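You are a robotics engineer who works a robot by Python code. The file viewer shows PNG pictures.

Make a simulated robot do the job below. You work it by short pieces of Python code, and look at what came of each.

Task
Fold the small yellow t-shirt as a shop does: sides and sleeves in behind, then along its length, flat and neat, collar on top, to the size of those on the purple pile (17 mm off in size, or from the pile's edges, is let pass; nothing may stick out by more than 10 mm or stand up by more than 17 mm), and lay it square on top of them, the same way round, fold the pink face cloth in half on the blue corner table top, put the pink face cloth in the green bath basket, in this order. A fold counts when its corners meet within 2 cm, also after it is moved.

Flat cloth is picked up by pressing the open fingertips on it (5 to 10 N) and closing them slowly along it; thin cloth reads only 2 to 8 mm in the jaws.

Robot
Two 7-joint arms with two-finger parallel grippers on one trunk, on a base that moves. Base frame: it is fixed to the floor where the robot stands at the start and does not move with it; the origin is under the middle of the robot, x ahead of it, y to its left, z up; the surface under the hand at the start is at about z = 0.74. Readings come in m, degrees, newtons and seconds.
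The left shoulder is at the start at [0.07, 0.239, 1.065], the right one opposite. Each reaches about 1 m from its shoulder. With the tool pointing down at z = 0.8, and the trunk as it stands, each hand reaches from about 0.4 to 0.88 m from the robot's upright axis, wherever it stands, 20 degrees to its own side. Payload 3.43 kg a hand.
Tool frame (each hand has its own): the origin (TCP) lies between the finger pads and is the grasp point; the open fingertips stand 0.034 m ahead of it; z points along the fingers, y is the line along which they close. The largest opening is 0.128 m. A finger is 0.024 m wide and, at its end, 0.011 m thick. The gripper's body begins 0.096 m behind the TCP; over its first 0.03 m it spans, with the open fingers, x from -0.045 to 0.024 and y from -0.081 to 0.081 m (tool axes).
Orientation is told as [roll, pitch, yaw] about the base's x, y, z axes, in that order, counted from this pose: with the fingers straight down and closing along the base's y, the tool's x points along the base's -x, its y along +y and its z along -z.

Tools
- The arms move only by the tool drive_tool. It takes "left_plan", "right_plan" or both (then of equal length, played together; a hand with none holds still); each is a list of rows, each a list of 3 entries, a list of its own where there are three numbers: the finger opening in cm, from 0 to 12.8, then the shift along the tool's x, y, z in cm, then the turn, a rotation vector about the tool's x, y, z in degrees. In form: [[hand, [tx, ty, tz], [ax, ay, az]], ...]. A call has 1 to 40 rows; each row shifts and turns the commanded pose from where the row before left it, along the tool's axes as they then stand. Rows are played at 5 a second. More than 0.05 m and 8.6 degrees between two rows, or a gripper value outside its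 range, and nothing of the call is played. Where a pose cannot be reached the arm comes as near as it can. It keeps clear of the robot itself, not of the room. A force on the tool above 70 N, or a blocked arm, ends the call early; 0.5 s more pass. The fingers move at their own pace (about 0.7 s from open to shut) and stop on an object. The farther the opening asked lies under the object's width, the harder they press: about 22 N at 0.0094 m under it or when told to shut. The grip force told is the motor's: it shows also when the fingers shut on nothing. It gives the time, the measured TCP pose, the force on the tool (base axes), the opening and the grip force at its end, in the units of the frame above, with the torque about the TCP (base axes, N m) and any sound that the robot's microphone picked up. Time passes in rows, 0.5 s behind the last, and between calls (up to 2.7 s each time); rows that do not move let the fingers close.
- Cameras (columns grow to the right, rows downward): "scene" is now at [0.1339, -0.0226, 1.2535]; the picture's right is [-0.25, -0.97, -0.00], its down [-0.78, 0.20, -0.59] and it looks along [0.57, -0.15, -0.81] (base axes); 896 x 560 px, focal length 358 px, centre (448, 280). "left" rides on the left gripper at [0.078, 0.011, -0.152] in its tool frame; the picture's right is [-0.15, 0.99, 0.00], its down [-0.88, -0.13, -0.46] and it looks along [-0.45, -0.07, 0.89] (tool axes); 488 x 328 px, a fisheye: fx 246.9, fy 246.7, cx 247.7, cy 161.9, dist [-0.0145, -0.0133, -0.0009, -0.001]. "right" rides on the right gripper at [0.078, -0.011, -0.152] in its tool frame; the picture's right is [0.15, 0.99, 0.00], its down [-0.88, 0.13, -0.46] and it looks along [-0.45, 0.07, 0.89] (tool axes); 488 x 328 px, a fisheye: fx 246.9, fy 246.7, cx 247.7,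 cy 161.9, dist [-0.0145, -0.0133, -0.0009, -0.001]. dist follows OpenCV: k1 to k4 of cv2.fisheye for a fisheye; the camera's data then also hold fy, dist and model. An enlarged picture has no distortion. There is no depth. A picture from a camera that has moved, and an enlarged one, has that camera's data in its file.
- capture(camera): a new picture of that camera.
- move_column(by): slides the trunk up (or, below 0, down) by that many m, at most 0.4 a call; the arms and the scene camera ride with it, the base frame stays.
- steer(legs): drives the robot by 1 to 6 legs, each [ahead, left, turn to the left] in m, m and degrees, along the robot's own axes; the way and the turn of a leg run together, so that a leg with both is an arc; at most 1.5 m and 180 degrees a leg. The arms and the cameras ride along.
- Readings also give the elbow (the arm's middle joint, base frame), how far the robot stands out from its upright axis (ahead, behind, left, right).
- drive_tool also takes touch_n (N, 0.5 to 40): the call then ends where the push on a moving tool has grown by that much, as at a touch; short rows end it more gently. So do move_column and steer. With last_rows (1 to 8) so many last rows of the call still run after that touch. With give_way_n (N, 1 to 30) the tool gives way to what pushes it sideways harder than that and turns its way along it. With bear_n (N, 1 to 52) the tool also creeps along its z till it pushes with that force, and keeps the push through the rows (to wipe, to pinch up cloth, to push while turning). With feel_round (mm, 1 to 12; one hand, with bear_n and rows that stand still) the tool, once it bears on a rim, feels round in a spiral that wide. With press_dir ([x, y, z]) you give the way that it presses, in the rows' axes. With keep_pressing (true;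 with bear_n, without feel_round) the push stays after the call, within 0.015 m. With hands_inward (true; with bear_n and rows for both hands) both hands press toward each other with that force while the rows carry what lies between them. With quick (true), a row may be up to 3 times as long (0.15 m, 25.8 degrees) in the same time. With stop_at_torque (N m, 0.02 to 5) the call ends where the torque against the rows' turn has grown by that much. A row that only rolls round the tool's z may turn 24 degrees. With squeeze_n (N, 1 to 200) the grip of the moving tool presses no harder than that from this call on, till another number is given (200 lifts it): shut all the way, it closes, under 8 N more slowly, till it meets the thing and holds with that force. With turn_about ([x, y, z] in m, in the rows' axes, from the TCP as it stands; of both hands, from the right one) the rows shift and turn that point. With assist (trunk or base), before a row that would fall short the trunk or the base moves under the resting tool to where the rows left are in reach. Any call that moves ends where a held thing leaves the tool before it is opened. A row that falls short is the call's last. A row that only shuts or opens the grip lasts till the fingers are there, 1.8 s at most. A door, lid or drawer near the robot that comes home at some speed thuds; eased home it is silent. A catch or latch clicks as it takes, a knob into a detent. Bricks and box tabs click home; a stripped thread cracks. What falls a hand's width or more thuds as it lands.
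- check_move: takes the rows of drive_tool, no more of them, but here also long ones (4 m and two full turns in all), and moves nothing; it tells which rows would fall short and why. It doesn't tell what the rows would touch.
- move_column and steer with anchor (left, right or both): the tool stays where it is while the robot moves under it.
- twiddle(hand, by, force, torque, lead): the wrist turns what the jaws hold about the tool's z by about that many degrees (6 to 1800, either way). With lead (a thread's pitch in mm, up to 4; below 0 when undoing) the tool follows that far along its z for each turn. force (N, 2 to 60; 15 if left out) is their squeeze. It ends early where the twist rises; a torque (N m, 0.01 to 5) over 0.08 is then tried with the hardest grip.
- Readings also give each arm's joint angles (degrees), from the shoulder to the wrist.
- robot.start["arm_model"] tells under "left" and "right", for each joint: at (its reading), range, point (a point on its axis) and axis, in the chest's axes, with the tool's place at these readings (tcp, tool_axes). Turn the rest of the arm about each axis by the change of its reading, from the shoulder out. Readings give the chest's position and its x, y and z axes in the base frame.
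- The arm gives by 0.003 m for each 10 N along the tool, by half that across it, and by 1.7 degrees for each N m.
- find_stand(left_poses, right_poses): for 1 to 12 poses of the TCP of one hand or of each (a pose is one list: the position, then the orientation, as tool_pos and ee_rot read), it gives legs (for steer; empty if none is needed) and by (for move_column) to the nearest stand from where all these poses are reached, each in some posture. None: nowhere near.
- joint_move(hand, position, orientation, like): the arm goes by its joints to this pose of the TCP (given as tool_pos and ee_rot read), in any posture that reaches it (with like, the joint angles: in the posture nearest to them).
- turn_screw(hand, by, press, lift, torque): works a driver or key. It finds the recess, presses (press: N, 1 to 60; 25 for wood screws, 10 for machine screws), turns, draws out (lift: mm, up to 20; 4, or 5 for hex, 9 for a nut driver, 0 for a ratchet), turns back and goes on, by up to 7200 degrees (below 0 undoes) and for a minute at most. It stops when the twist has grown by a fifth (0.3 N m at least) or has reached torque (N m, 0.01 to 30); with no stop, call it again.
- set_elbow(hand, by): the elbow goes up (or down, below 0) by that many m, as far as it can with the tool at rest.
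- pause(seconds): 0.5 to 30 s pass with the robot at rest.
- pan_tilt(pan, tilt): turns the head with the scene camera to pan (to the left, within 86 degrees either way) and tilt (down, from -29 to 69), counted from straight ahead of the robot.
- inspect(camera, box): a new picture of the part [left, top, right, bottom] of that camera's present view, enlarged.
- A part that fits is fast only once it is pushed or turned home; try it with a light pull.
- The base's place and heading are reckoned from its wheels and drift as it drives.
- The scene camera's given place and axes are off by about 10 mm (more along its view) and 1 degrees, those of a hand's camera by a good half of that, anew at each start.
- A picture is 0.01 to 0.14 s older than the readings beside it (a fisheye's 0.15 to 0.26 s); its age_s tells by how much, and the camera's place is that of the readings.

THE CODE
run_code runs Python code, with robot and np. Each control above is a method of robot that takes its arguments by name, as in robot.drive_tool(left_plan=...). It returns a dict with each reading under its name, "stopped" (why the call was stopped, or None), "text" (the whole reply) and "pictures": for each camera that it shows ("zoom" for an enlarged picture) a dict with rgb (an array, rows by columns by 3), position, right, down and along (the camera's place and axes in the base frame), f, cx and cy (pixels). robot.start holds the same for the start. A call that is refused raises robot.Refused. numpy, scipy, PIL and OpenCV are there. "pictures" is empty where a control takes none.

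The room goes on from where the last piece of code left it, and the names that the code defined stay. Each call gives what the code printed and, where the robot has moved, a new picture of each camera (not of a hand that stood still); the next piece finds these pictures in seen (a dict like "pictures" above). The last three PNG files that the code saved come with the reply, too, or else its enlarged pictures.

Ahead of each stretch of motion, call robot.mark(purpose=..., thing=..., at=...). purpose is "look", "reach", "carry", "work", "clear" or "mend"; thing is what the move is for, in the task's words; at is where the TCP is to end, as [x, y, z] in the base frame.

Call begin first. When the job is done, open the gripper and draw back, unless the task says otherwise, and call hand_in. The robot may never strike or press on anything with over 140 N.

Request:
begin()

```text
The code runs in /workdir/runs/start0.
time: 0.0
left_tool_pos: [0.5941, 0.0197, 1.0838]
left_ee_rot: [0.1, 0.1, 0.0]
left_contact_force: [0.0, 0.0, 0.0]
left_ft_torque: [0.0, 0.0, 0.0]
left_gripper_width: 0.128
left_grasp_force: 0.1
left_joint angles: [118.2, 15.2, -92.9, 82.9, -63.6, 97.6, -111.2]
left_elbow: [0.443, 0.32, 1.263]
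right_tool_pos: [0.4259, -0.4265, 1.0676]
right_ee_rot: [0.1, 0.1, 0.0]
right_contact_force: [0.0, 0.0, 0.0]
right_ft_torque: [0.0, 0.0, 0.0]
right_gripper_width: 0.128
right_grasp_force: 0.1
right_joint angles: [-7.5, 121.9, 24.4, 116.5, -55.3, 88.4, -145.0]
right_elbow: [0.13, -0.596, 1.297]
trunk travel left (down, up): [-0.545, 0.395]
robot x, y, heading: [-0.0016, -0.0014, 0.2]
stands out: [0.64, 0.3, 0.39, 0.69]
chest position: [0.0037, -0.0016, 1.0646]
chest axes: [[1.0, 0.0, -0.0034], [0.0, 1.0, 0.0015], [0.0034, -0.0015, 1.0]]
head pan, tilt: [-14.6, 53.8]
at 0 s; pictures: scene, right, left
```

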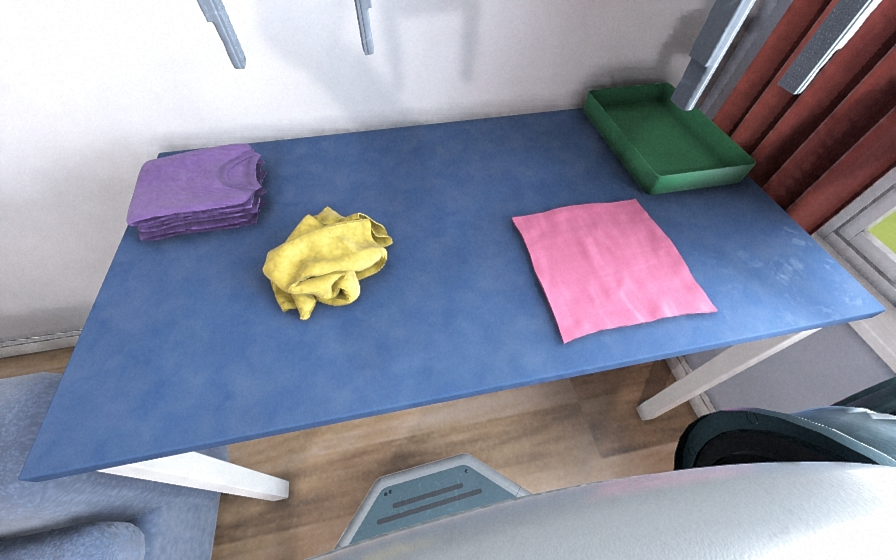

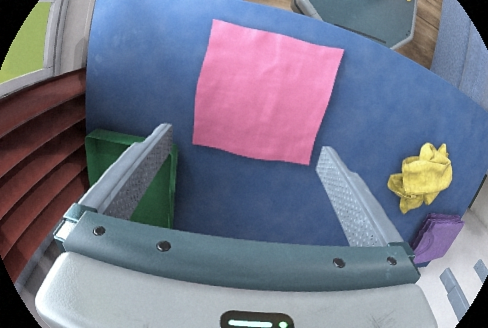

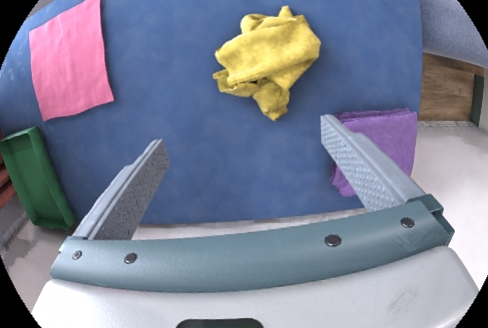

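```python
import json
print(robot.start.keys())
for k,v in robot.start.items():
    if k not in ('pictures','text','arm_model'): print(k,v)
for c,p in robot.start['pictures'].items():
    print(c,{k:v for k,v in p.items() if k!='rgb'})
print(robot.start['arm_model'])
r1=robot.inspect(camera='scene',box=[245,185,415,335])
r2=robot.inspect(camera='scene',box=[110,125,290,255])
r3=robot.inspect(camera='left',box=[190,0,340,130])
print(r1['pictures'].keys(), {k:v for k,v in r1['pictures']['zoom'].items() if k!='rgb'}, r1['pictures']['zoom']['rgb'].shape)
```

```text
dict_keys(['stopped', 'text', 'time', 'left_tool_pos', 'left_ee_rot', 'left_contact_force', 'left_ft_torque', 'left_gripper_width', 'left_grasp_force', 'left_joint angles', 'left_elbow', 'right_tool_pos', 'right_ee_rot', 'right_contact_force', 'right_ft_torque', 'right_gripper_width', 'right_grasp_force', 'right_joint angles', 'right_elbow', 'trunk travel left (down, up)', 'robot x, y, heading', 'stands out', 'chest position', 'chest axes', 'head pan, tilt', 'pictures', 'arm_model'])
stopped None
time 0.0
left_tool_pos [0.5941, 0.0197, 1.0838]
left_ee_rot [0.1, 0.1, 0.0]
left_contact_force [0.0, 0.0, 0.0]
left_ft_torque [0.0, 0.0, 0.0]
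left_gripper_width 0.128
left_grasp_force 0.1
left_joint angles [118.2, 15.2, -92.9, 82.9, -63.6, 97.6, -111.2]
left_elbow [0.443, 0.32, 1.263]
right_tool_pos [0.4259, -0.4265, 1.0676]
right_ee_rot [0.1, 0.1, 0.0]
right_contact_force [0.0, 0.0, 0.0]
right_ft_torque [0.0, 0.0, 0.0]
right_gripper_width 0.128
right_grasp_force 0.1
right_joint angles [-7.5, 121.9, 24.4, 116.5, -55.3, 88.4, -145.0]
right_elbow [0.13, -0.596, 1.297]
trunk travel left (down, up) [-0.545, 0.395]
robot x, y, heading [-0.0016, -0.0014, 0.2]
stands out [0.64, 0.3, 0.39, 0.69]
chest position [0.0037, -0.0016, 1.0646]
chest axes [[1.0, 0.0, -0.0034], [0.0, 1.0, 0.0015], [0.0034, -0.0015, 1.0]]
head pan, tilt [-14.6, 53.8]
scene {'position': array([ 0.1339, -0.0226,  1.2535]), 'right': array([-2.527e-01, -9.675e-01, -6.000e-04]), 'down': array([-0.7829,  0.2049, -0.5875]), 'along': array([ 0.5685, -0.148 , -0.8092]), 'f': 357.5, 'cx': 448.0, 'cy': 280.0, 'age_s': 0.126}
right {'position': array([ 0.3492, -0.4381,  1.2196]), 'right': array([-0.1479,  0.989 ,  0.0014]), 'down': array([0.8809, 0.1311, 0.4548]), 'along': array([ 0.4496,  0.0685, -0.8906]), 'f': 246.9, 'cx': 247.7, 'cy': 161.9, 'fy': 246.7, 'dist': array([-0.0145, -0.0133, -0.0009, -0.001 ]), 'model': 'fisheye', 'age_s': 0.184}
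left {'position': array([0.5171, 0.0306, 1.2364]), 'right': array([0.145 , 0.9894, 0.0017]), 'down': array([ 0.8812, -0.13  ,  0.4546]), 'along': array([ 0.4499, -0.0644, -0.8908]), 'f': 246.9, 'cx': 247.7, 'cy': 161.9, 'fy': 246.7, 'dist': array([-0.0145, -0.0133, -0.0009, -0.001 ]), 'model': 'fisheye', 'age_s': 0.208}
{'left': {'at': [118.16, 15.16, -92.94, 82.9, -63.61, 97.64, -111.18], 'range': [[-66.0, 170.0], [-23.0, 147.0], [-147.0, 147.0], [2.0, 144.0], [-164.0, 164.0], [-115.0, 115.0], [-172.0, 172.0]], 'point': [[0.0663, 0.1649, 0.0003], [0.0663, 0.241, 0.0002], [0.1755, 0.2747, 0.0591], [0.4385, 0.3219, 0.1991], [0.5035, 0.2348, 0.2283], [0.5853, 0.0233, 0.2595], [0.5856, 0.0232, 0.2045]], 'axis': [[0.0, -1.0, 0.0015], [-0.475, 0.0013, 0.88], [-0.8494, -0.2622, -0.458], [0.4625, 0.0482, -0.8853], [-0.3573, 0.924, -0.1363], [0.9325, 0.3612, 0.0047], [-0.0057, 0.0015, 1.0]], 'slides': [False, False, False, False, False, False, False], 'tcp': [0.5866, 0.0229, 0.0235], 'tool_axes': [[-1.0, 0.0, -0.0057], [0.0, 1.0, -0.0015], [0.0057, -0.0015, -1.0]]}, 'right': {'at': [-7.48, 121.85, 24.42, 116.45, -55.27, 88.36, -144.98], 'range': [[-66.0, 170.0], [-23.0, 147.0], [-147.0, 147.0], [2.0, 144.0], [-164.0, 164.0], [-115.0, 115.0], [-172.0, 172.0]], 'point': [[0.0663, -0.1617, 0.0008], [0.0663, -0.2378, 0.0009], [0.0749, -0.3469, 0.0684], [0.1259, -0.5943, 0.2333], [0.2298, -0.5541, 0.2493], [0.4172, -0.4228, 0.2435], [0.4175, -0.4229, 0.1885]], 'axis': [[0.0, -1.0, 0.0015], [-0.9919, 0.0002, 0.1267], [0.0669, -0.8486, 0.5248], [-0.312, 0.4818, 0.8189], [0.8187, 0.5737, -0.0255], [-0.574, 0.8189, -0.0048], [0.0053, -0.0021, -1.0]], 'slides': [False, False, False, False, False, False, False], 'tcp': [0.4185, -0.4233, 0.0075], 'tool_axes': [[-1.0, -0.0002, -0.0053], [-0.0002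, 1.0, -0.0021], [0.0053, -0.0021, -1.0]]}}
dict_keys(['zoom']) {'position': array([ 0.1339, -0.0226,  1.2535]), 'right': array([-2.527e-01, -9.675e-01, -6.000e-04]), 'down': array([-0.7829,  0.2049, -0.5875]), 'along': array([ 0.5685, -0.148 , -0.8092]), 'f': 1334.7, 'cx': 888.5, 'cy': 354.7, 'age_s': 0.126} (560, 896, 3)
at 0 s; pictures: 002_zoom.png, 003_zoom.png, 004_zoom.png
```

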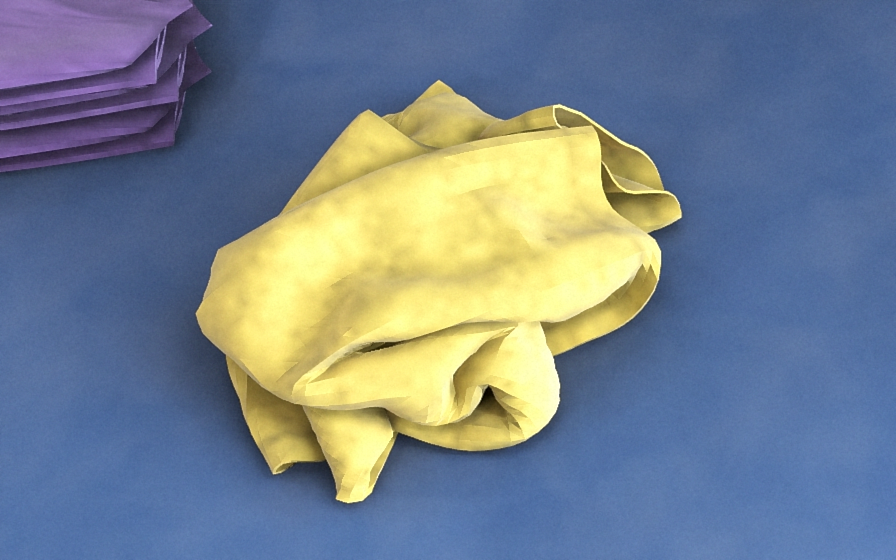

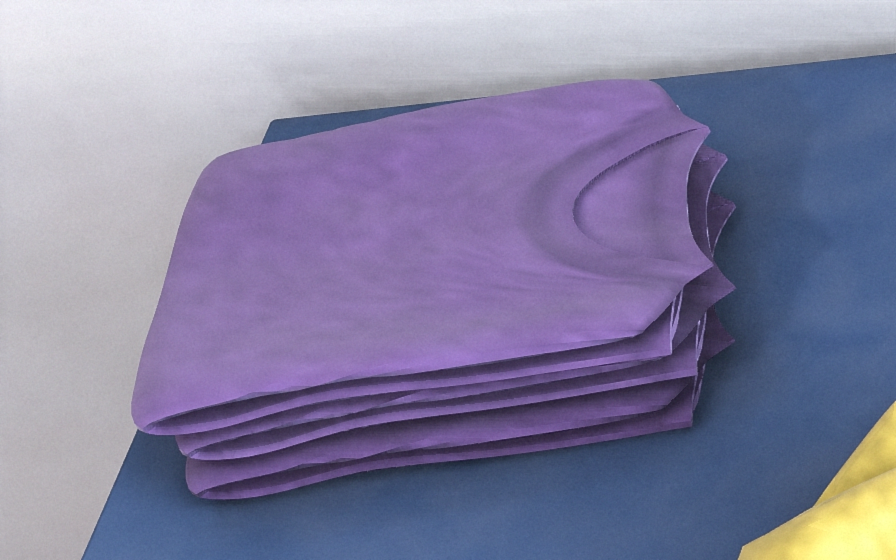

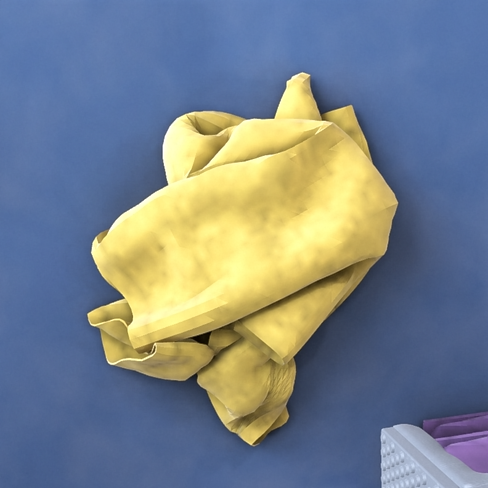

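```python
import cv2
from PIL import Image, ImageDraw
from scipy.spatial.transform import Rotation as Rot
np.set_printoptions(precision=4,suppress=True,linewidth=150)
def ray(p,u,v):
    if p.get('model')=='fisheye':
        K=np.array([[p['f'],0,p['cx']],[0,p['fy'],p['cy']],[0,0,1.]])
        a=cv2.fisheye.undistortPoints(np.array([[[u,v]]],float),K,np.array(p['dist'],float))[0,0]
    else: a=[(u-p['cx'])/p['f'],(v-p['cy'])/p['f']]
    d=a[0]*np.array(p['right'])+a[1]*np.array(p['down'])+np.array(p['along'])
    return np.array(p['position']),d/np.linalg.norm(d)
def hit(p,u,v,z=0.74):
    o,d=ray(p,u,v); return o+d*(z-o[2])/d[2]
def proj(p,P):
    P=np.asarray(P,float); q=P-np.array(p['position'])
    x=q@np.array(p['right']);y=q@np.array(p['down']);z=q@np.array(p['along'])
    if p.get('model')=='fisheye':
        r=np.hypot(x,y)+1e-12; th=np.arctan2(r,z);k=p['dist']
        td=th*(1+k[0]*th**2+k[1]*th**4+k[2]*th**6+k[3]*th**8)
        return np.stack([p['cx']+p['f']*td*x/r,p['cy']+p['fy']*td*y/r],-1)
    return np.stack([p['cx']+p['f']*x/z,p['cy']+p['f']*y/z],-1)
def tri(*obs):
    A=np.zeros((3,3));b=np.zeros(3);R=[]
    for p,u,v in obs:
        o,d=ray(p,u,v);M=np.eye(3)-np.outer(d,d);A+=M;b+=M@o;R.append((o,M))
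    X=np.linalg.solve(A,b); return X,[round(float(np.linalg.norm(M@(X-o))),4) for o,M in R]
def ortho(p,xr,yr,z=0.74,s=1000,name=None,grid=0.05,pts=()):
    # up = +x, left = +y
    H=int(round((xr[1]-xr[0])*s));W=int(round((yr[1]-yr[0])*s))
    X=xr[1]-(np.arange(H)+.5)/s;Y=yr[1]-(np.arange(W)+.5)/s
    P=np.stack([np.repeat(X[:,None],W,1),np.repeat(Y[None],H,0),np.full((H,W),z)],-1)
    uv=proj(p,P).astype(np.float32)
    im=cv2.remap(p['rgb'],uv[...,0]-.5,uv[...,1]-.5,cv2.INTER_CUBIC)
    if name:
        I=Image.fromarray(im);D=ImageDraw.Draw(I,'RGBA')
        if grid:
            for x in np.arange(np.ceil(xr[0]/grid)*grid,xr[1],grid):
                r=(xr[1]-x)*s;D.line([(0,r),(W,r)],fill=(255,255,255,70));D.text((2,r-11),'%.2f'%x,fill=(255,255,255,255))
            for y in np.arange(np.ceil(yr[0]/grid)*grid,yr[1],grid):
                c=(yr[1]-y)*s;D.line([(c,0),(c,H)],fill=(255,255,255,70));D.text((c+2,2),'%.2f'%y,fill=(255,255,255,255))
        for q in pts:
            r=(xr[1]-q[0])*s;c=(yr[1]-q[1])*s;D.ellipse([c-3,r-3,c+3,r+3],outline=(255,0,0,255))
        I.save(name)
    return im
S0=robot.start['pictures']
ortho(S0['scene'],(0.2,0.95),(-0.9,0.6),s=800,name='o1.png',grid=0.1)
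ortho(S0['left'],(0.2,0.95),(-0.9,0.6),s=800,name='o2.png',grid=0.1)
ortho(S0['right'],(0.2,0.95),(-0.9,0.6),s=800,name='o3.png',grid=0.1)
sc=S0['scene']
for n,uv in dict(tFL=(20,477),tBL=(159,153),tFR=(885,309),p1=(512,218),p2=(636,199),p3=(718,310),p4=(564,343)).items(): print(n,hit(sc,*uv))
print(tri((sc,512,218),(S0['right'],310,165),(S0['left'],114,100)))
print(tri((sc,636,199),(S0['right'],192,143),(S0['left'],43,121)))
print(tri((sc,718,310),(S0['right'],213,19)))
print(tri((sc,564,343),(S0['right'],344,49)))
```

```text
tFL [0.3333 0.4868 0.74  ]
tBL [1.0333 0.4578 0.74  ]
tFR [ 0.2513 -0.8094  0.74  ]
p1 [ 0.6123 -0.2815  0.74  ]
p2 [ 0.5993 -0.5564  0.74  ]
p3 [ 0.3204 -0.5376  0.74  ]
p4 [ 0.3299 -0.2621  0.74  ]
(array([ 0.5696, -0.2658,  0.7709]), [0.0107, 0.008, 0.0054])
(array([ 0.5563, -0.5163,  0.7741]), [0.009, 0.0079, 0.0041])
(array([ 0.3077, -0.5045,  0.7735]), [0.0006, 0.0006])
(array([ 0.3194, -0.2551,  0.7584]), [0.0038, 0.0038])
at 0 s; pictures: o1.png, o2.png, o3.png
```

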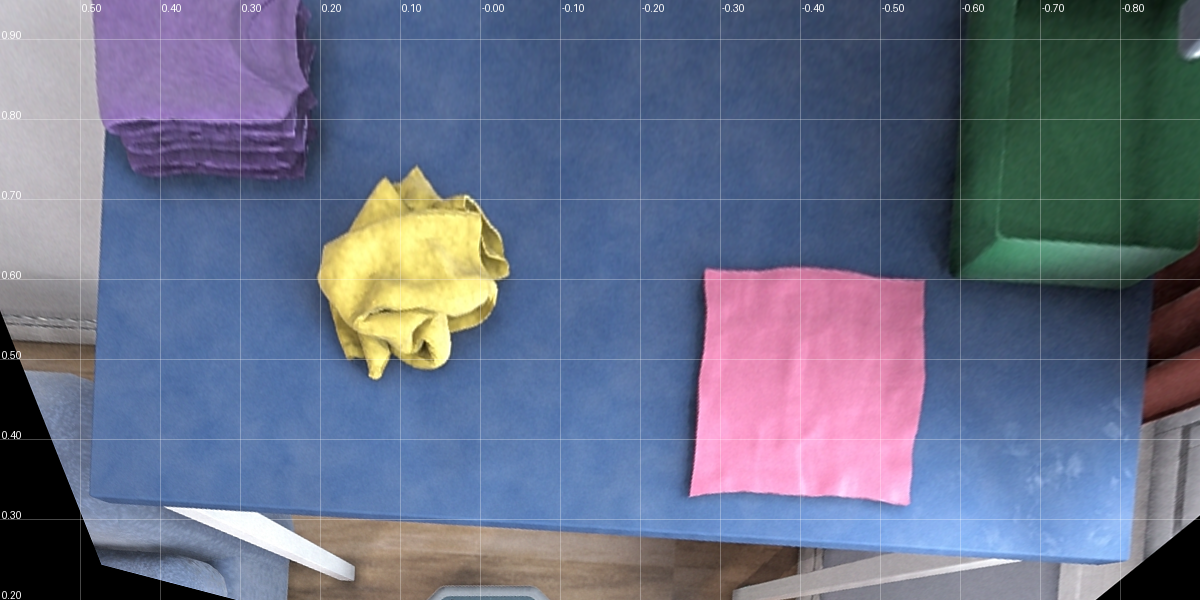

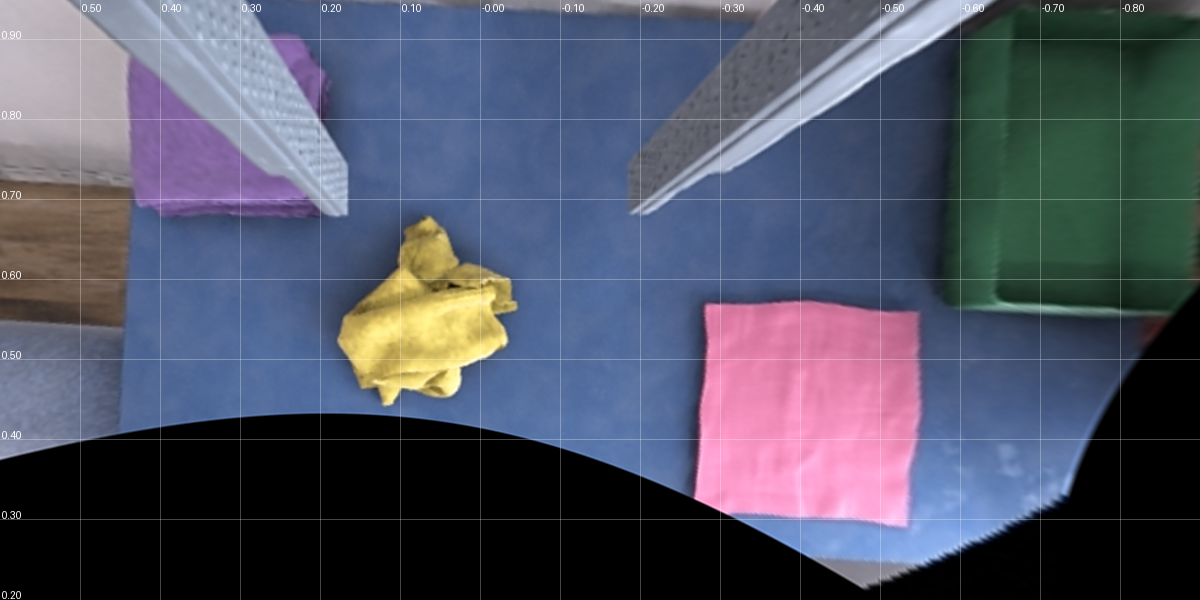

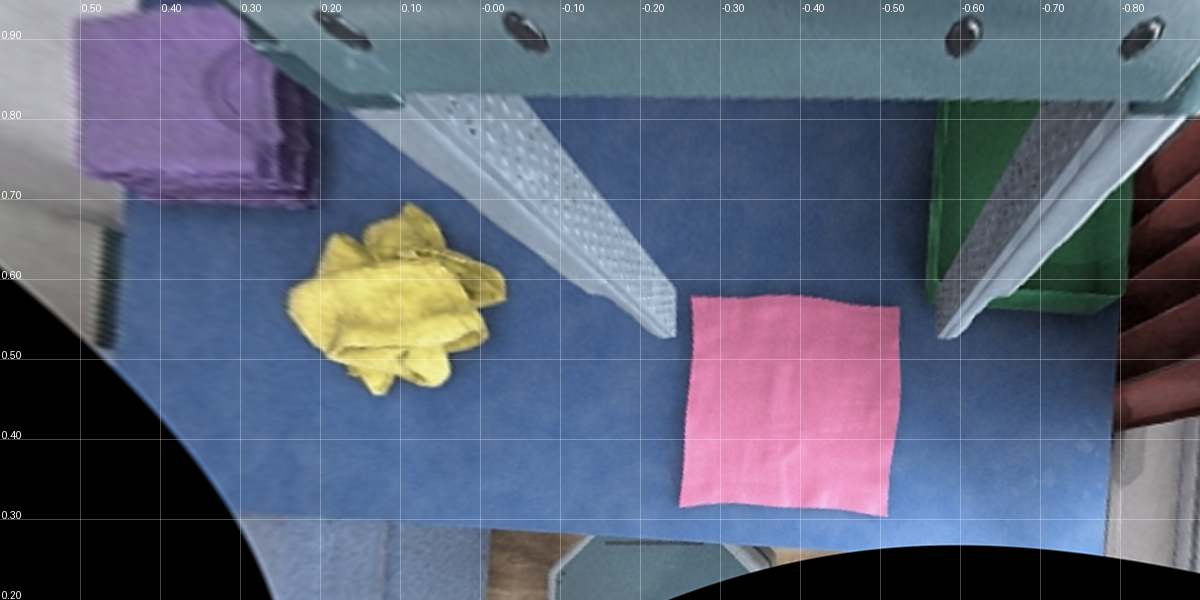

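```python
def zoom(cam,box,name=None,up=1):
    p=robot.inspect(camera=cam,box=[int(b) for b in box])['pictures']['zoom']
    if name:
        I=Image.fromarray(p['rgb'])
        if up!=1: I=I.resize((int(I.width*up),int(I.height*up)),Image.LANCZOS)
        I.save(name)
    return p
za=zoom('left',[205,55,305,125],'a.png',2)
zb=zoom('left',[225,0,325,70],'b.png',2)
zc=zoom('right',[380,135,465,220],'c.png',2)
```

```text
at 0 s; pictures: a.png, b.png, c.png
```

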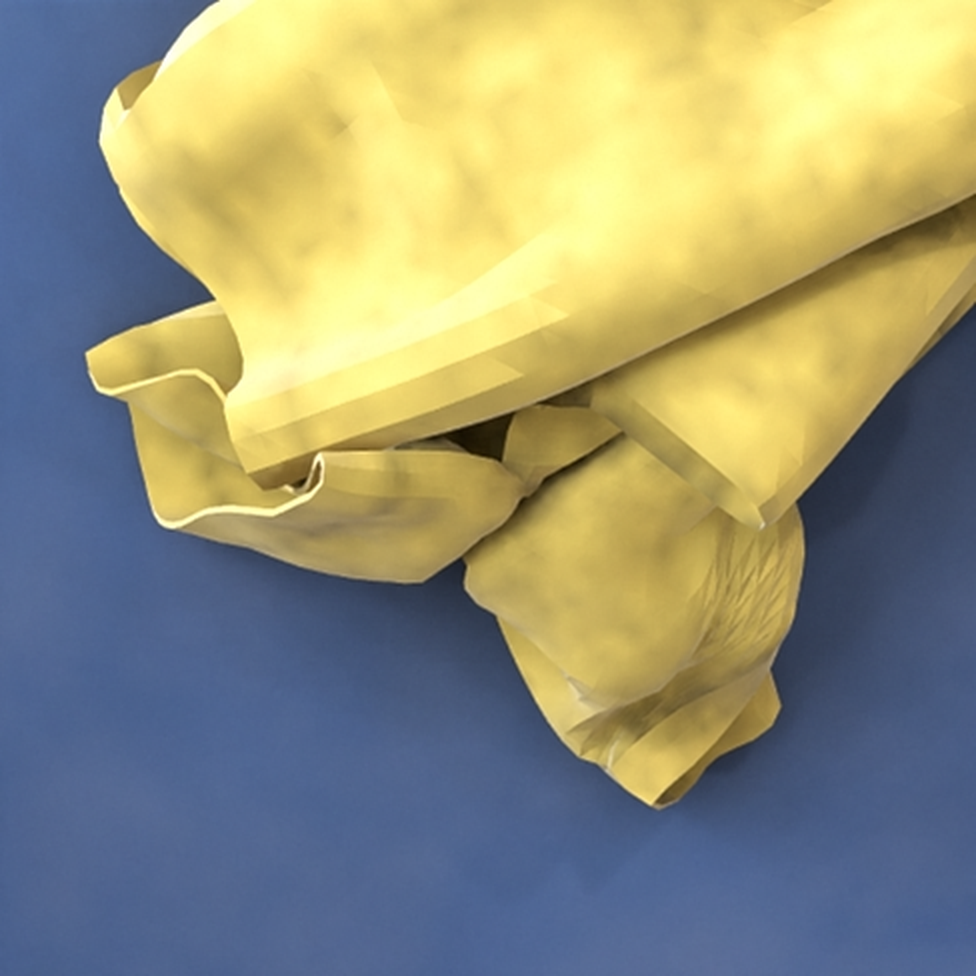

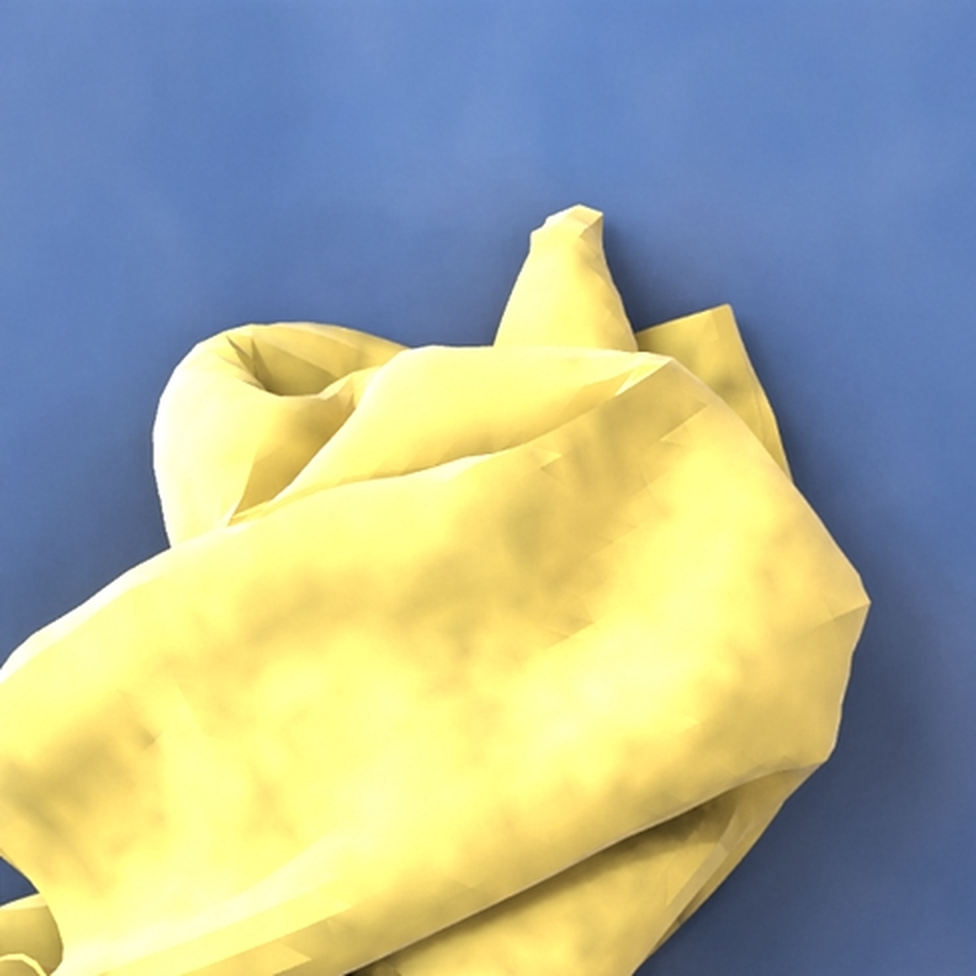

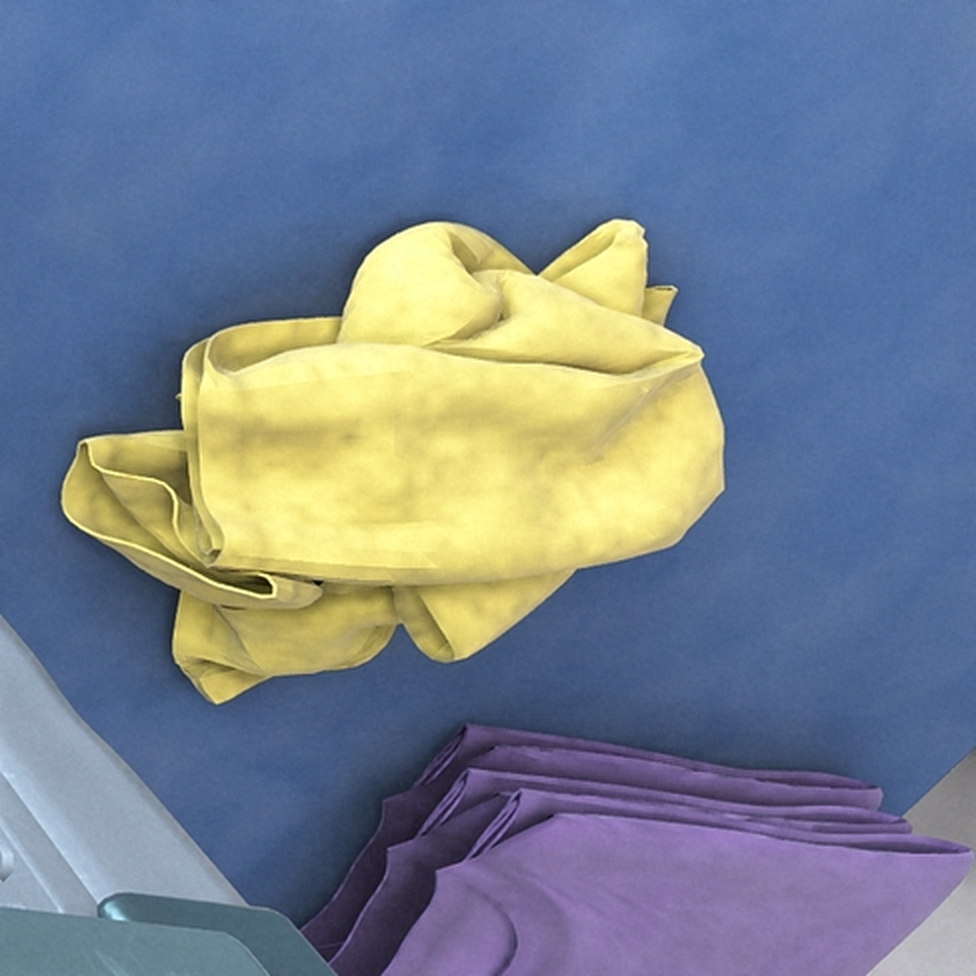

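```python
CAL={c:np.zeros(6) for c in ('scene','left','right')}
def axes(p): return np.stack([p['right'],p['down'],p['along']],1)
def cap(cam):
    p=dict(robot.capture(camera=cam)['pictures'][cam]); p['cam']=cam; p['R0']=axes(p); return p
def tag(p,cam):
    p=dict(p);p['cam']=cam;p['R0']=axes(p);return p
def zoom(cam,box,name=None,up=1,par=None):
    par=par or cap(cam)
    p=dict(robot.inspect(camera=cam,box=[int(round(b)) for b in box])['pictures']['zoom']);p['cam']=cam;p['R0']=par['R0']
    if name:
        I=Image.fromarray(p['rgb'])
        if up!=1: I=I.resize((int(I.width*up),int(I.height*up)),Image.LANCZOS)
        I.save(name)
    return p
def cal(p,c=None):
    c=CAL[p['cam']] if c is None else c
    R0=p['R0'];M=R0@Rot.from_rotvec(c[3:]).as_matrix()@R0.T
    q=dict(p);q['position']=np.array(p['position'])+R0@c[:3]
    for k in ('right','down','along'): q[k]=M@np.array(p[k])
    return q
P0={c:cap(c) for c in CAL}
def crop(par,u,v,w=24):
    H,W=par['rgb'].shape[:2]
    l=min(max(u-w,0),W-2*w);t=min(max(v-w,0),H-2*w)
    return zoom(par['cam'],[l,t,l+2*w,t+2*w],par=par)
def montage(items,name,sz=300,cols=4):
    # items: (label,zoom picture,(u,v) centre); shows sz x sz pixels of the zoom with ticks
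    rows=(len(items)+cols-1)//cols;M=Image.new('RGB',(cols*sz,rows*sz))
    for i,(lab,p,(u,v)) in enumerate(items):
        u0=int(u-sz/2);v0=int(v-sz/2);I=Image.fromarray(p['rgb']).crop((u0,v0,u0+sz,v0+sz));D=ImageDraw.Draw(I,'RGBA')
        for g in range(-(-u0//50)*50,u0+sz,50): D.line([(g-u0,0),(g-u0,sz)],fill=(255,255,255,60));D.text((g-u0+1,12),str(g),fill=(255,0,0))
        for g in range(-(-v0//50)*50,v0+sz,50): D.line([(0,g-v0),(sz,g-v0)],fill=(255,255,255,60));D.text((1,g-v0+1),str(g),fill=(255,0,0))
        D.text((2,0),lab,fill=(0,255,0));D.rectangle([0,0,sz-1,sz-1],outline=(0,0,0))
        M.paste(I,((i%cols)*sz,(i//cols)*sz))
    M.save(name)
def feat(par,u,v,w):
    z=crop(par,u,v,w);o,d=ray(par,u,v);return z,proj(z,o+d)
F={}
L=[('scene','p1',512,218),('scene','p2',636,199),('scene','p3',718,310),('scene','p4',564,343),('scene','tFL',20,477),('scene','tBL',159,153),('scene','tFR',885,309),('scene','A',365,219),
('scene','Lf1',240,66),('scene','Lf2',368,53),('scene','Rf1',685,107),('scene','Rf2',790,90),
('right','p1',310,165),('right','p2',192,143),('right','p3',213,19),('right','p4',344,49),('left','p1',114,100),('left','p2',43,121),('left','p3',29,32),('left','A',229,91),
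('left','Lf2',160,142),('left','Lf1',326,117),('right','Rf2',165,126),('right','Rf1',326,149)]
for c,n,u,v in L: F[c,n]=feat(P0[c],u,v,46 if c=='scene' else 30)
montage([(c+' '+n,)+F[c,n] for c,n,u,v in L[:12]],'a.png')
montage([(c+' '+n,)+F[c,n] for c,n,u,v in L[12:]],'b.png')
```

```text
at 0 s; pictures: a.png, b.png
```

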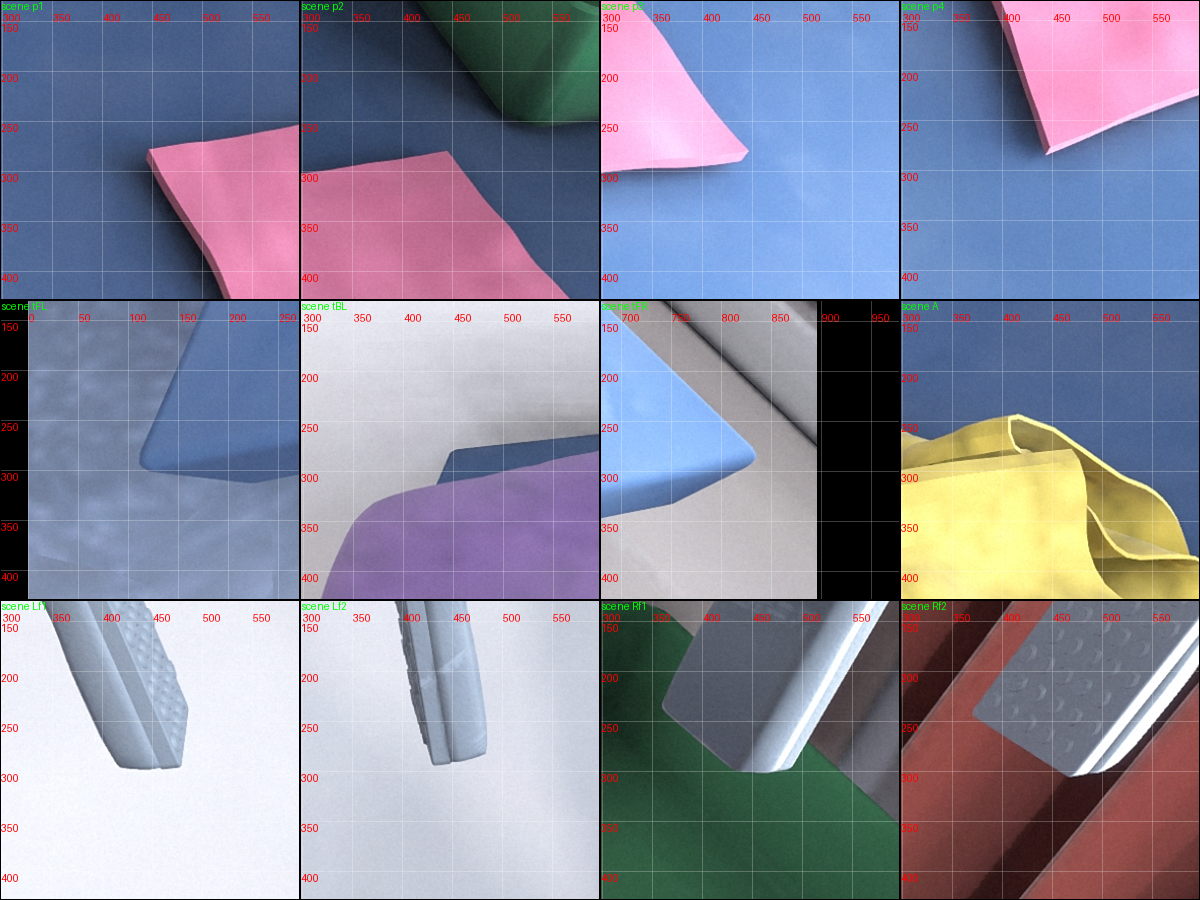

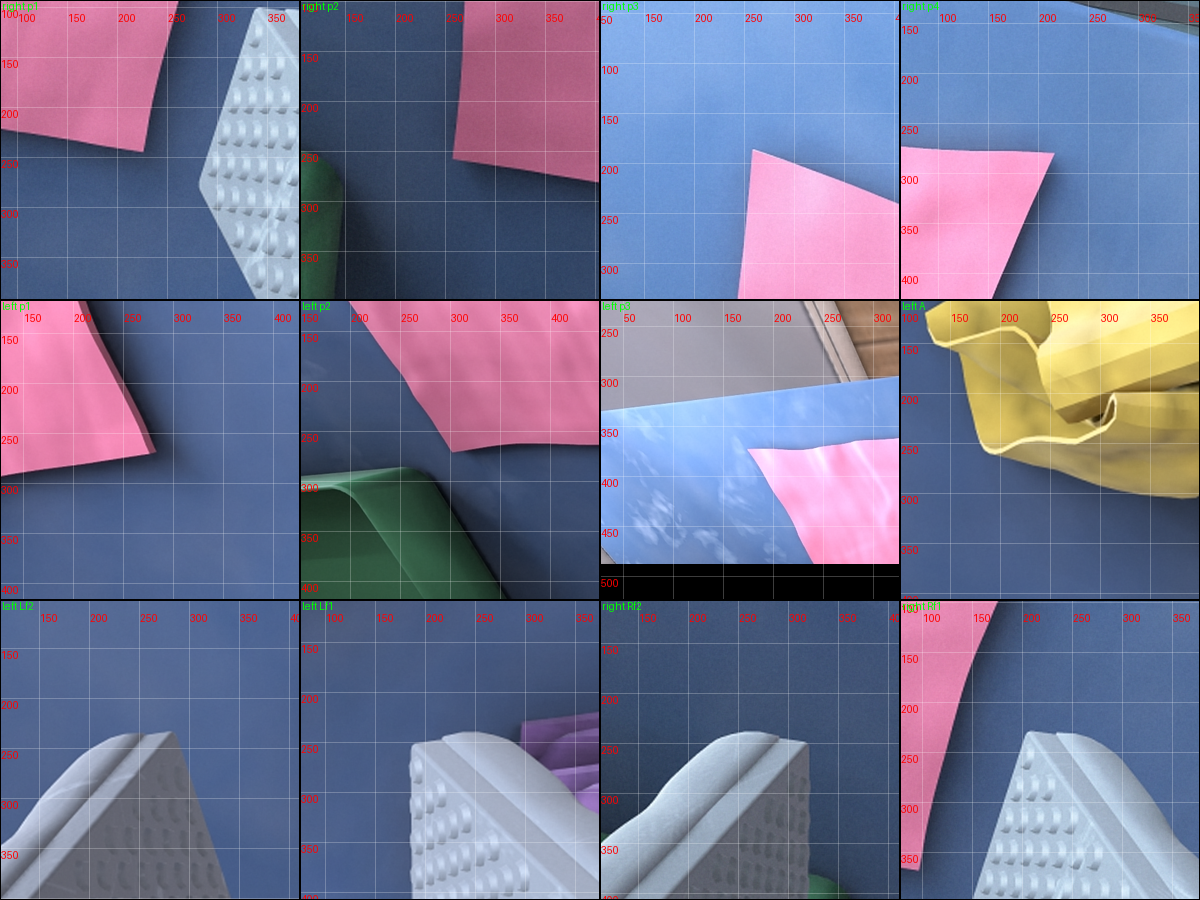

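```python
from scipy.optimize import least_squares
def m2z(items,i,x,y,sz=300,cols=4):
    lab,p,(u,v)=items[i]
    assert (x//sz)+(y//sz)*cols==i,(lab,x,y)
    return p,int(u-sz/2)+x%sz,int(v-sz/2)+y%sz
def pick(items,x,y,sz=300,cols=4): return m2z(items,(x//sz)+(y//sz)*cols,x,y,sz,cols)
IA=[(c+' '+n,)+F[c,n] for c,n,u,v in L[:12]];IB=[(c+' '+n,)+F[c,n] for c,n,u,v in L[12:]]
RD=np.array([[-1,0,0],[0,1,0],[0,0,-1.]])
def Rof(rpy): return Rot.from_euler('xyz',rpy,degrees=True).as_matrix()@RD
def rpyof(R): return Rot.from_matrix(R@RD.T).as_euler('xyz',degrees=True)
st=robot.start
def pose(r,h): return np.array(r[h+'_tool_pos']),Rof(r[h+'_ee_rot'])
OBS=[]  # (name, picture, u, v)
for n,x,y in [('p1',149,149),('p2',447,151),('p3',748,151),('p4',1049,147),('A',1073,450)]: OBS.append((n,)+pick(IA,x,y))
for n,x,y in [('p1',143,152),('p2',453,159),('p3',752,150),('p4',1054,153),('p1',149,454),('p2',452,452),('p3',747,449),('A',1066,423)]: OBS.append((n,)+pick(IB,x,y))
FOB=[] # finger obs: (pose, sx, y, picture,u,v)
for h,sx,sy,I,x,y in [('left',1,1,IA,181,767),('left',-1,1,IA,188,710),('left',1,-1,IA,433,765),('right',1,1,IA,792,769),('right',1,-1,IA,1071,777),('right',-1,-1,IA,972,713),
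  ('left',1,-1,IB,174,732),('left',1,1,IB,412,744),('right',1,-1,IB,808,743),('right',1,1,IB,1028,731),('right',-1,1,IB,199,185)]:
    FOB.append((pose(st,h),sx,sy*0.064)+pick(I,x,y))
ZP={'p1':0.005,'p2':0.005,'p3':0.005,'p4':0.005}
TZ=[0.74,0.01]
def bundle(verbose=True):
    names=sorted(set(o[0] for o in OBS));cams=['scene','left','right']
    X0=[]
    for n in names:
        ob=[(cal(p),u,v) for m,p,u,v in OBS if m==n]
        X0.append(tri(*ob)[0] if len(ob)>1 else hit(*ob[0],TZ[0]))
    x0=np.concatenate([CAL[c] for c in cams]+[[TZ[0],0.012,0.034,0]]+X0)
    def res(x,pr=False):
        C={c:x[6*i:6*i+6] for i,c in enumerate(cams)};tz,w,tl,dy=x[18:22];X=dict(zip(names,x[22:].reshape(-1,3)));r=[]
        for c in cams:
            s=1 if c=='scene' else .55
            r+=list(C[c][:3]/(np.array([.007,.007,.014])*s))+list(C[c][3:]/np.radians(.8*s))
        r+=[(tz-TZ[0])/TZ[1],(w-.012)/.002,(tl-.034)/.001,dy/.001]
        for n,p,u,v in OBS:
            o,d=ray(cal(p,C[p['cam']]),u,v);e=X[n]-o;e=e-d*(e@d);r+=list(e/.001)
            if pr: print(n,p['cam'],round(np.linalg.norm(e)*1000,1),end='; ')
        for (t,R),sx,y,p,u,v in FOB:
            o,d=ray(cal(p,C[p['cam']]),u,v);e=t+R@[sx*w,y+np.sign(y)*dy,tl]-o;e=e-d*(e@d);r+=list(e/(.001 if p['cam']=='scene' else .0004))
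            if pr: print('f',p['cam'],round(np.linalg.norm(e)*1000,1),end='; ')
        for n in names:
            if n in ZP: r.append((X[n][2]-tz-ZP[n])/.002)
        return np.array(r)
    s=least_squares(res,x0,x_scale=0.01);x=s.x
    for i,c in enumerate(cams): CAL[c]=x[6*i:6*i+6].copy()
    if verbose:
        res(x,True);print()
        for c in cams: print(c,CAL[c][:3]*1000,np.degrees(CAL[c][3:]))
        print('tz,w,tl,dy',x[18:22],'sd tz',np.sqrt(np.linalg.inv(s.jac.T@s.jac)[18,18]))
    return dict(zip(names,x[22:].reshape(-1,3))),x[18]
X,tz=bundle();print(X)
```

```text
p1 scene 0.1; p2 scene 0.3; p3 scene 0.3; p4 scene 0.2; A scene 0.6; p1 right 0.3; p2 right 0.2; p3 right 0.2; p4 right 0.2; p1 left 0.4; p2 left 0.3; p3 left 0.1; A left 0.6; f scene 0.2; f scene 0.4; f scene 0.4; f scene 0.2; f scene 0.1; f scene 0.2; f left 0.0; f left 0.1; f right 0.0; f right 0.1; f right 0.0; 
scene [ 0.5404 11.4307 11.896 ] [-1.0309  0.3206 -0.0612]
left [3.2107 2.0749 5.6395] [0.0986 0.2602 0.4817]
right [ 0.7506 -3.1235 -6.0208] [ 0.0865 -0.0797 -0.1602]
tz,w,tl,dy [0.7421 0.0116 0.0338 0.0005] sd tz 0.002666083786658472
{'A': array([ 0.592 , -0.0039,  0.7905]), 'p1': array([ 0.5709, -0.2665,  0.7479]), 'p2': array([ 0.5594, -0.5253,  0.7464]), 'p3': array([ 0.2981, -0.5104,  0.7476]), 'p4': array([ 0.309 , -0.2509,  0.7464])}
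at 0 s; pictures: none, as the robot has not moved
```

```python
TABLE=0.742
zs=zoom('scene',[115,130,285,250],'a.png',1.5,par=P0['scene'])
zl=zoom('left',[320,100,425,205],'b.png',2,par=P0['left'])
zr=zoom('right',[400,200,475,275],'c.png',2,par=P0['right'])
for n in ('tFL','tBL','tFR'): print(n,hit(cal(F['scene',n][0]),*{'tFL':(112,290),'tBL':(450,280),'tFR':(834,285)}[n],TABLE))
```

```text
tFL [0.3128 0.4655 0.742 ]
tBL [0.9629 0.4229 0.742 ]
tFR [ 0.2318 -0.779   0.742 ]
at 0 s; pictures: a.png, b.png, c.png
```

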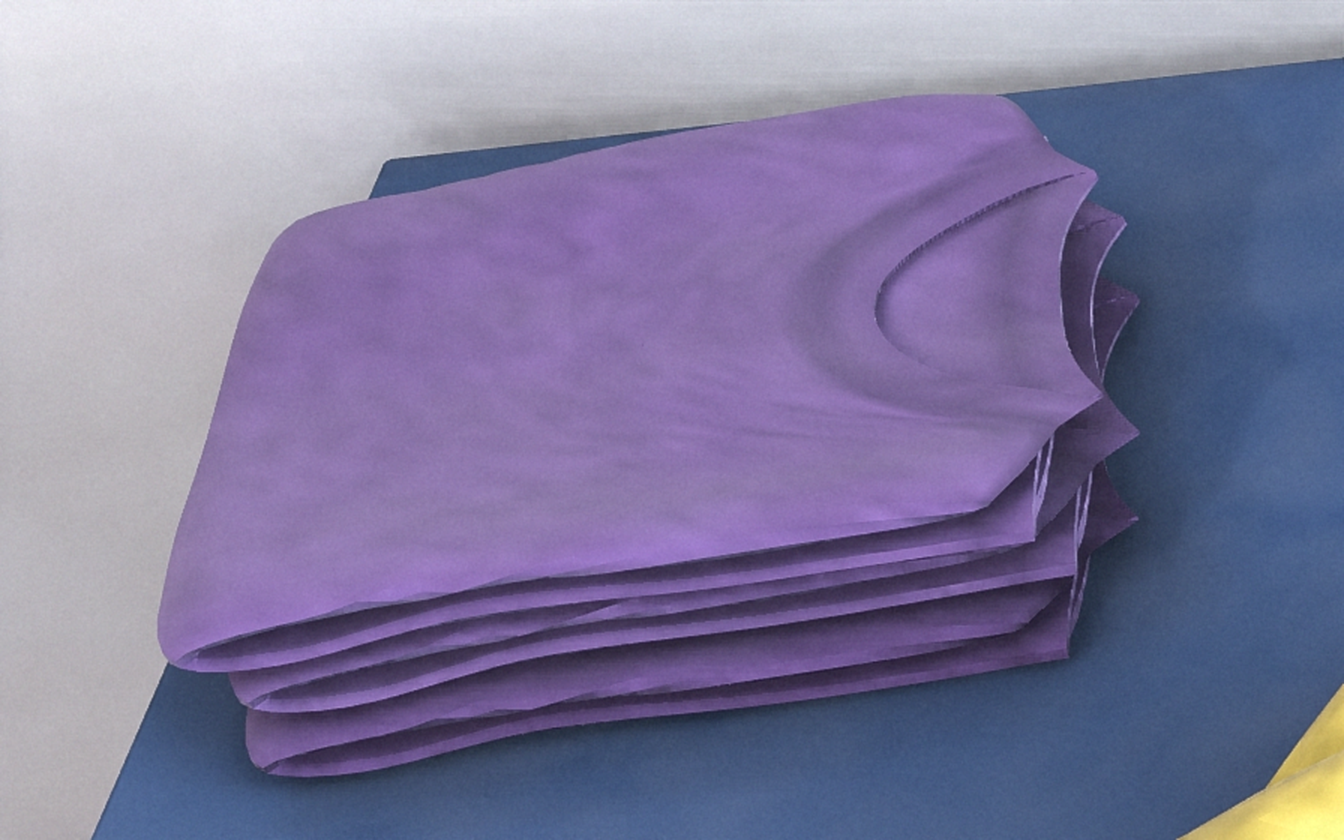

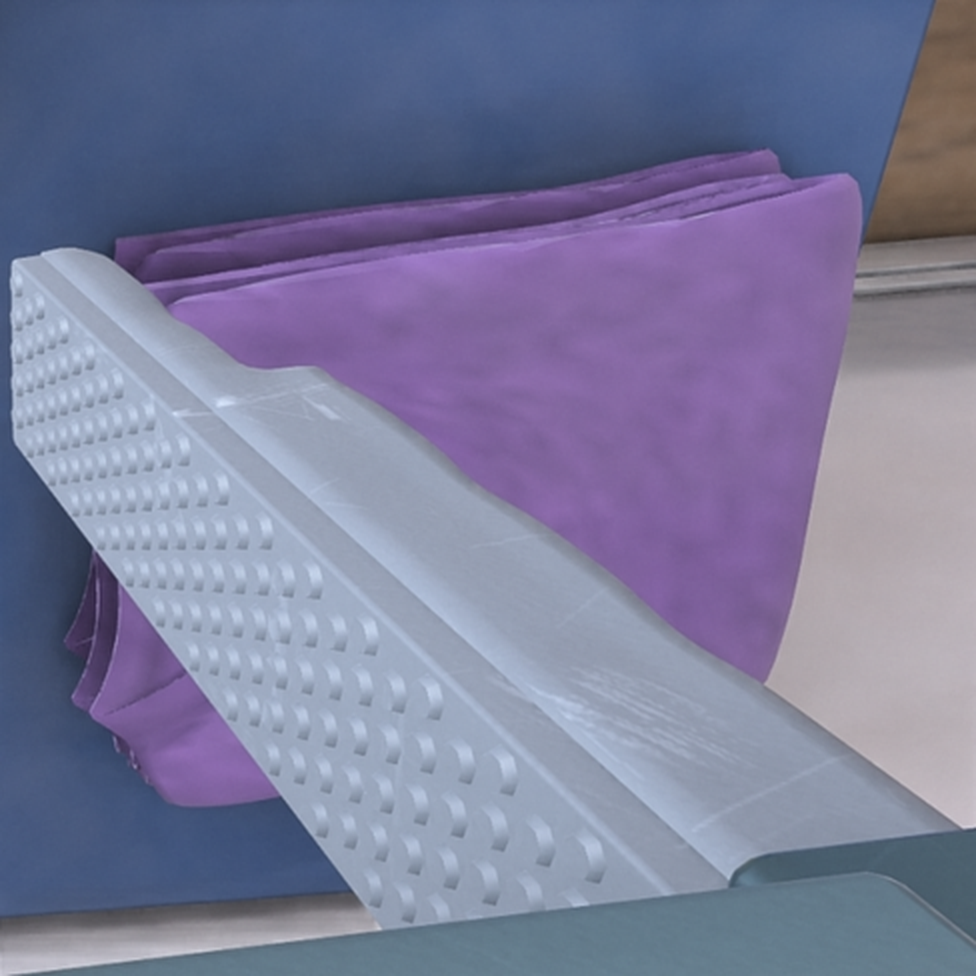

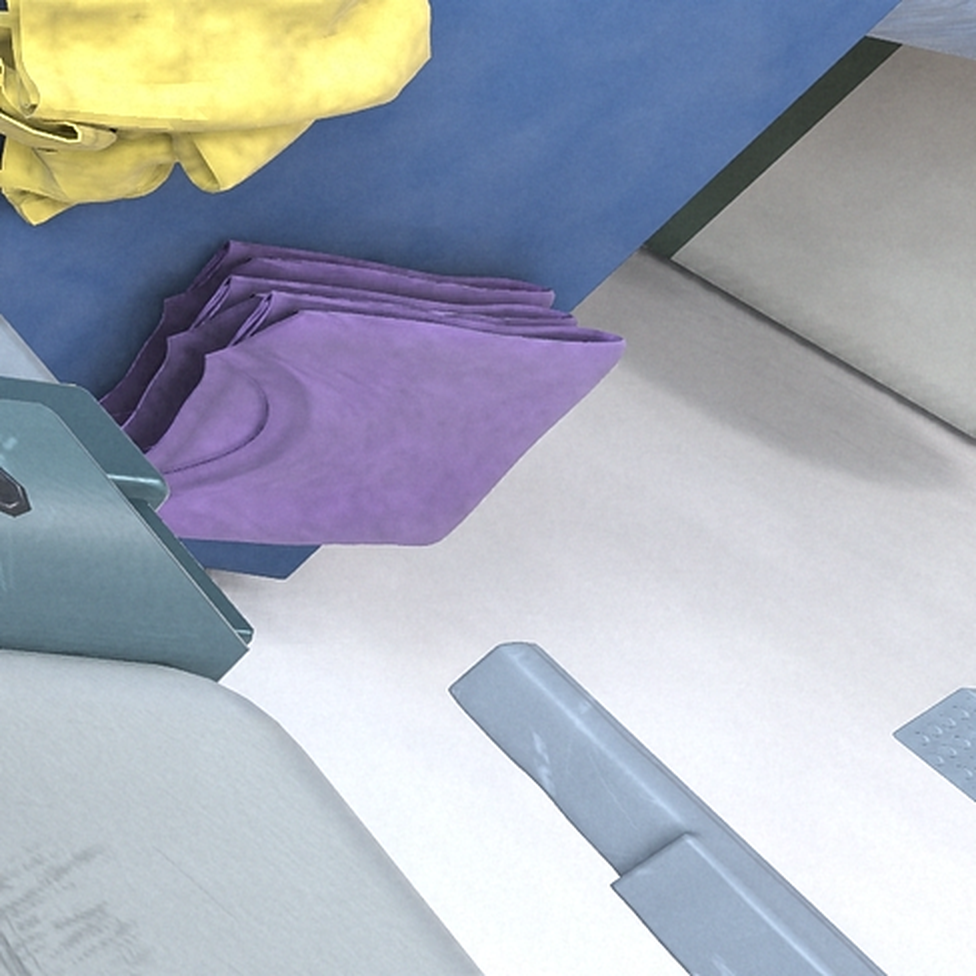

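```python
cs,cl,cr=cal(zs),cal(zl),cal(zr)
def T(s=None,l=None,r=None):
    ob=[]
    if s: ob.append((cs,s[0]/1.5,s[1]/1.5))
    if l: ob.append((cl,l[0]/2,l[1]/2))
    if r: ob.append((cr,r[0]/2,r[1]/2))
    return tri(*ob)
print('collar near tip',T(s=(1102,395),r=(205,353)))
print('collar far tip',T(s=(1097,175),l=(90,712)))
print('shoulder near',T(s=(985,510),l=(168,307),r=(300,311)))
print('hem near top shirt',T(s=(1034,541),r=(268,293)))
print('hem near bottom shirt',T(s=(1068,657),l=(117,239),r=(231,241)))
print('fold near top',T(s=(160,645),l=(858,185),r=(625,343)))
print('fold near bottom',T(s=(250,755),l=(775,155),r=(553,293)))
print('fold far top',T(s=(290,222),r=(440,541)))
print('shoulder far',T(s=(1003,97),l=(165,802)))
print('front neck',T(s=(876,310),r=(267,402)))
ortho(cs,(0.62,0.95),(0.13,0.48),z=0.80,s=2500,name='a.png',grid=0.02)
ortho(cl,(0.62,0.95),(0.13,0.48),z=0.80,s=2500,name='b.png',grid=0.02);
```

```text
collar near tip (array([0.7301, 0.1789, 0.7863]), [0.0006, 0.0006])
collar far tip (array([0.8278, 0.1823, 0.7879]), [0.0007, 0.0007])
shoulder near (array([0.6887, 0.2037, 0.7904]), [0.0016, 0.0023, 0.001])
hem near top shirt (array([0.6891, 0.1988, 0.7772]), [0.0005, 0.0005])
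hem near bottom shirt (array([0.6827, 0.204 , 0.7422]), [0.0007, 0.0008, 0.0005])
fold near top (array([0.6824, 0.3914, 0.7935]), [0.0015, 0.001, 0.0008])
fold near bottom (array([0.6836, 0.3968, 0.754 ]), [0.0017, 0.0013, 0.0007])
fold far top (array([0.8452, 0.3929, 0.7979]), [0.0005, 0.0005])
shoulder far (array([0.8643, 0.2067, 0.7935]), [0.0015, 0.0015])
front neck (array([0.7594, 0.2307, 0.7953]), [0.0062, 0.0062])
at 0 s; pictures: a.png, b.png
```

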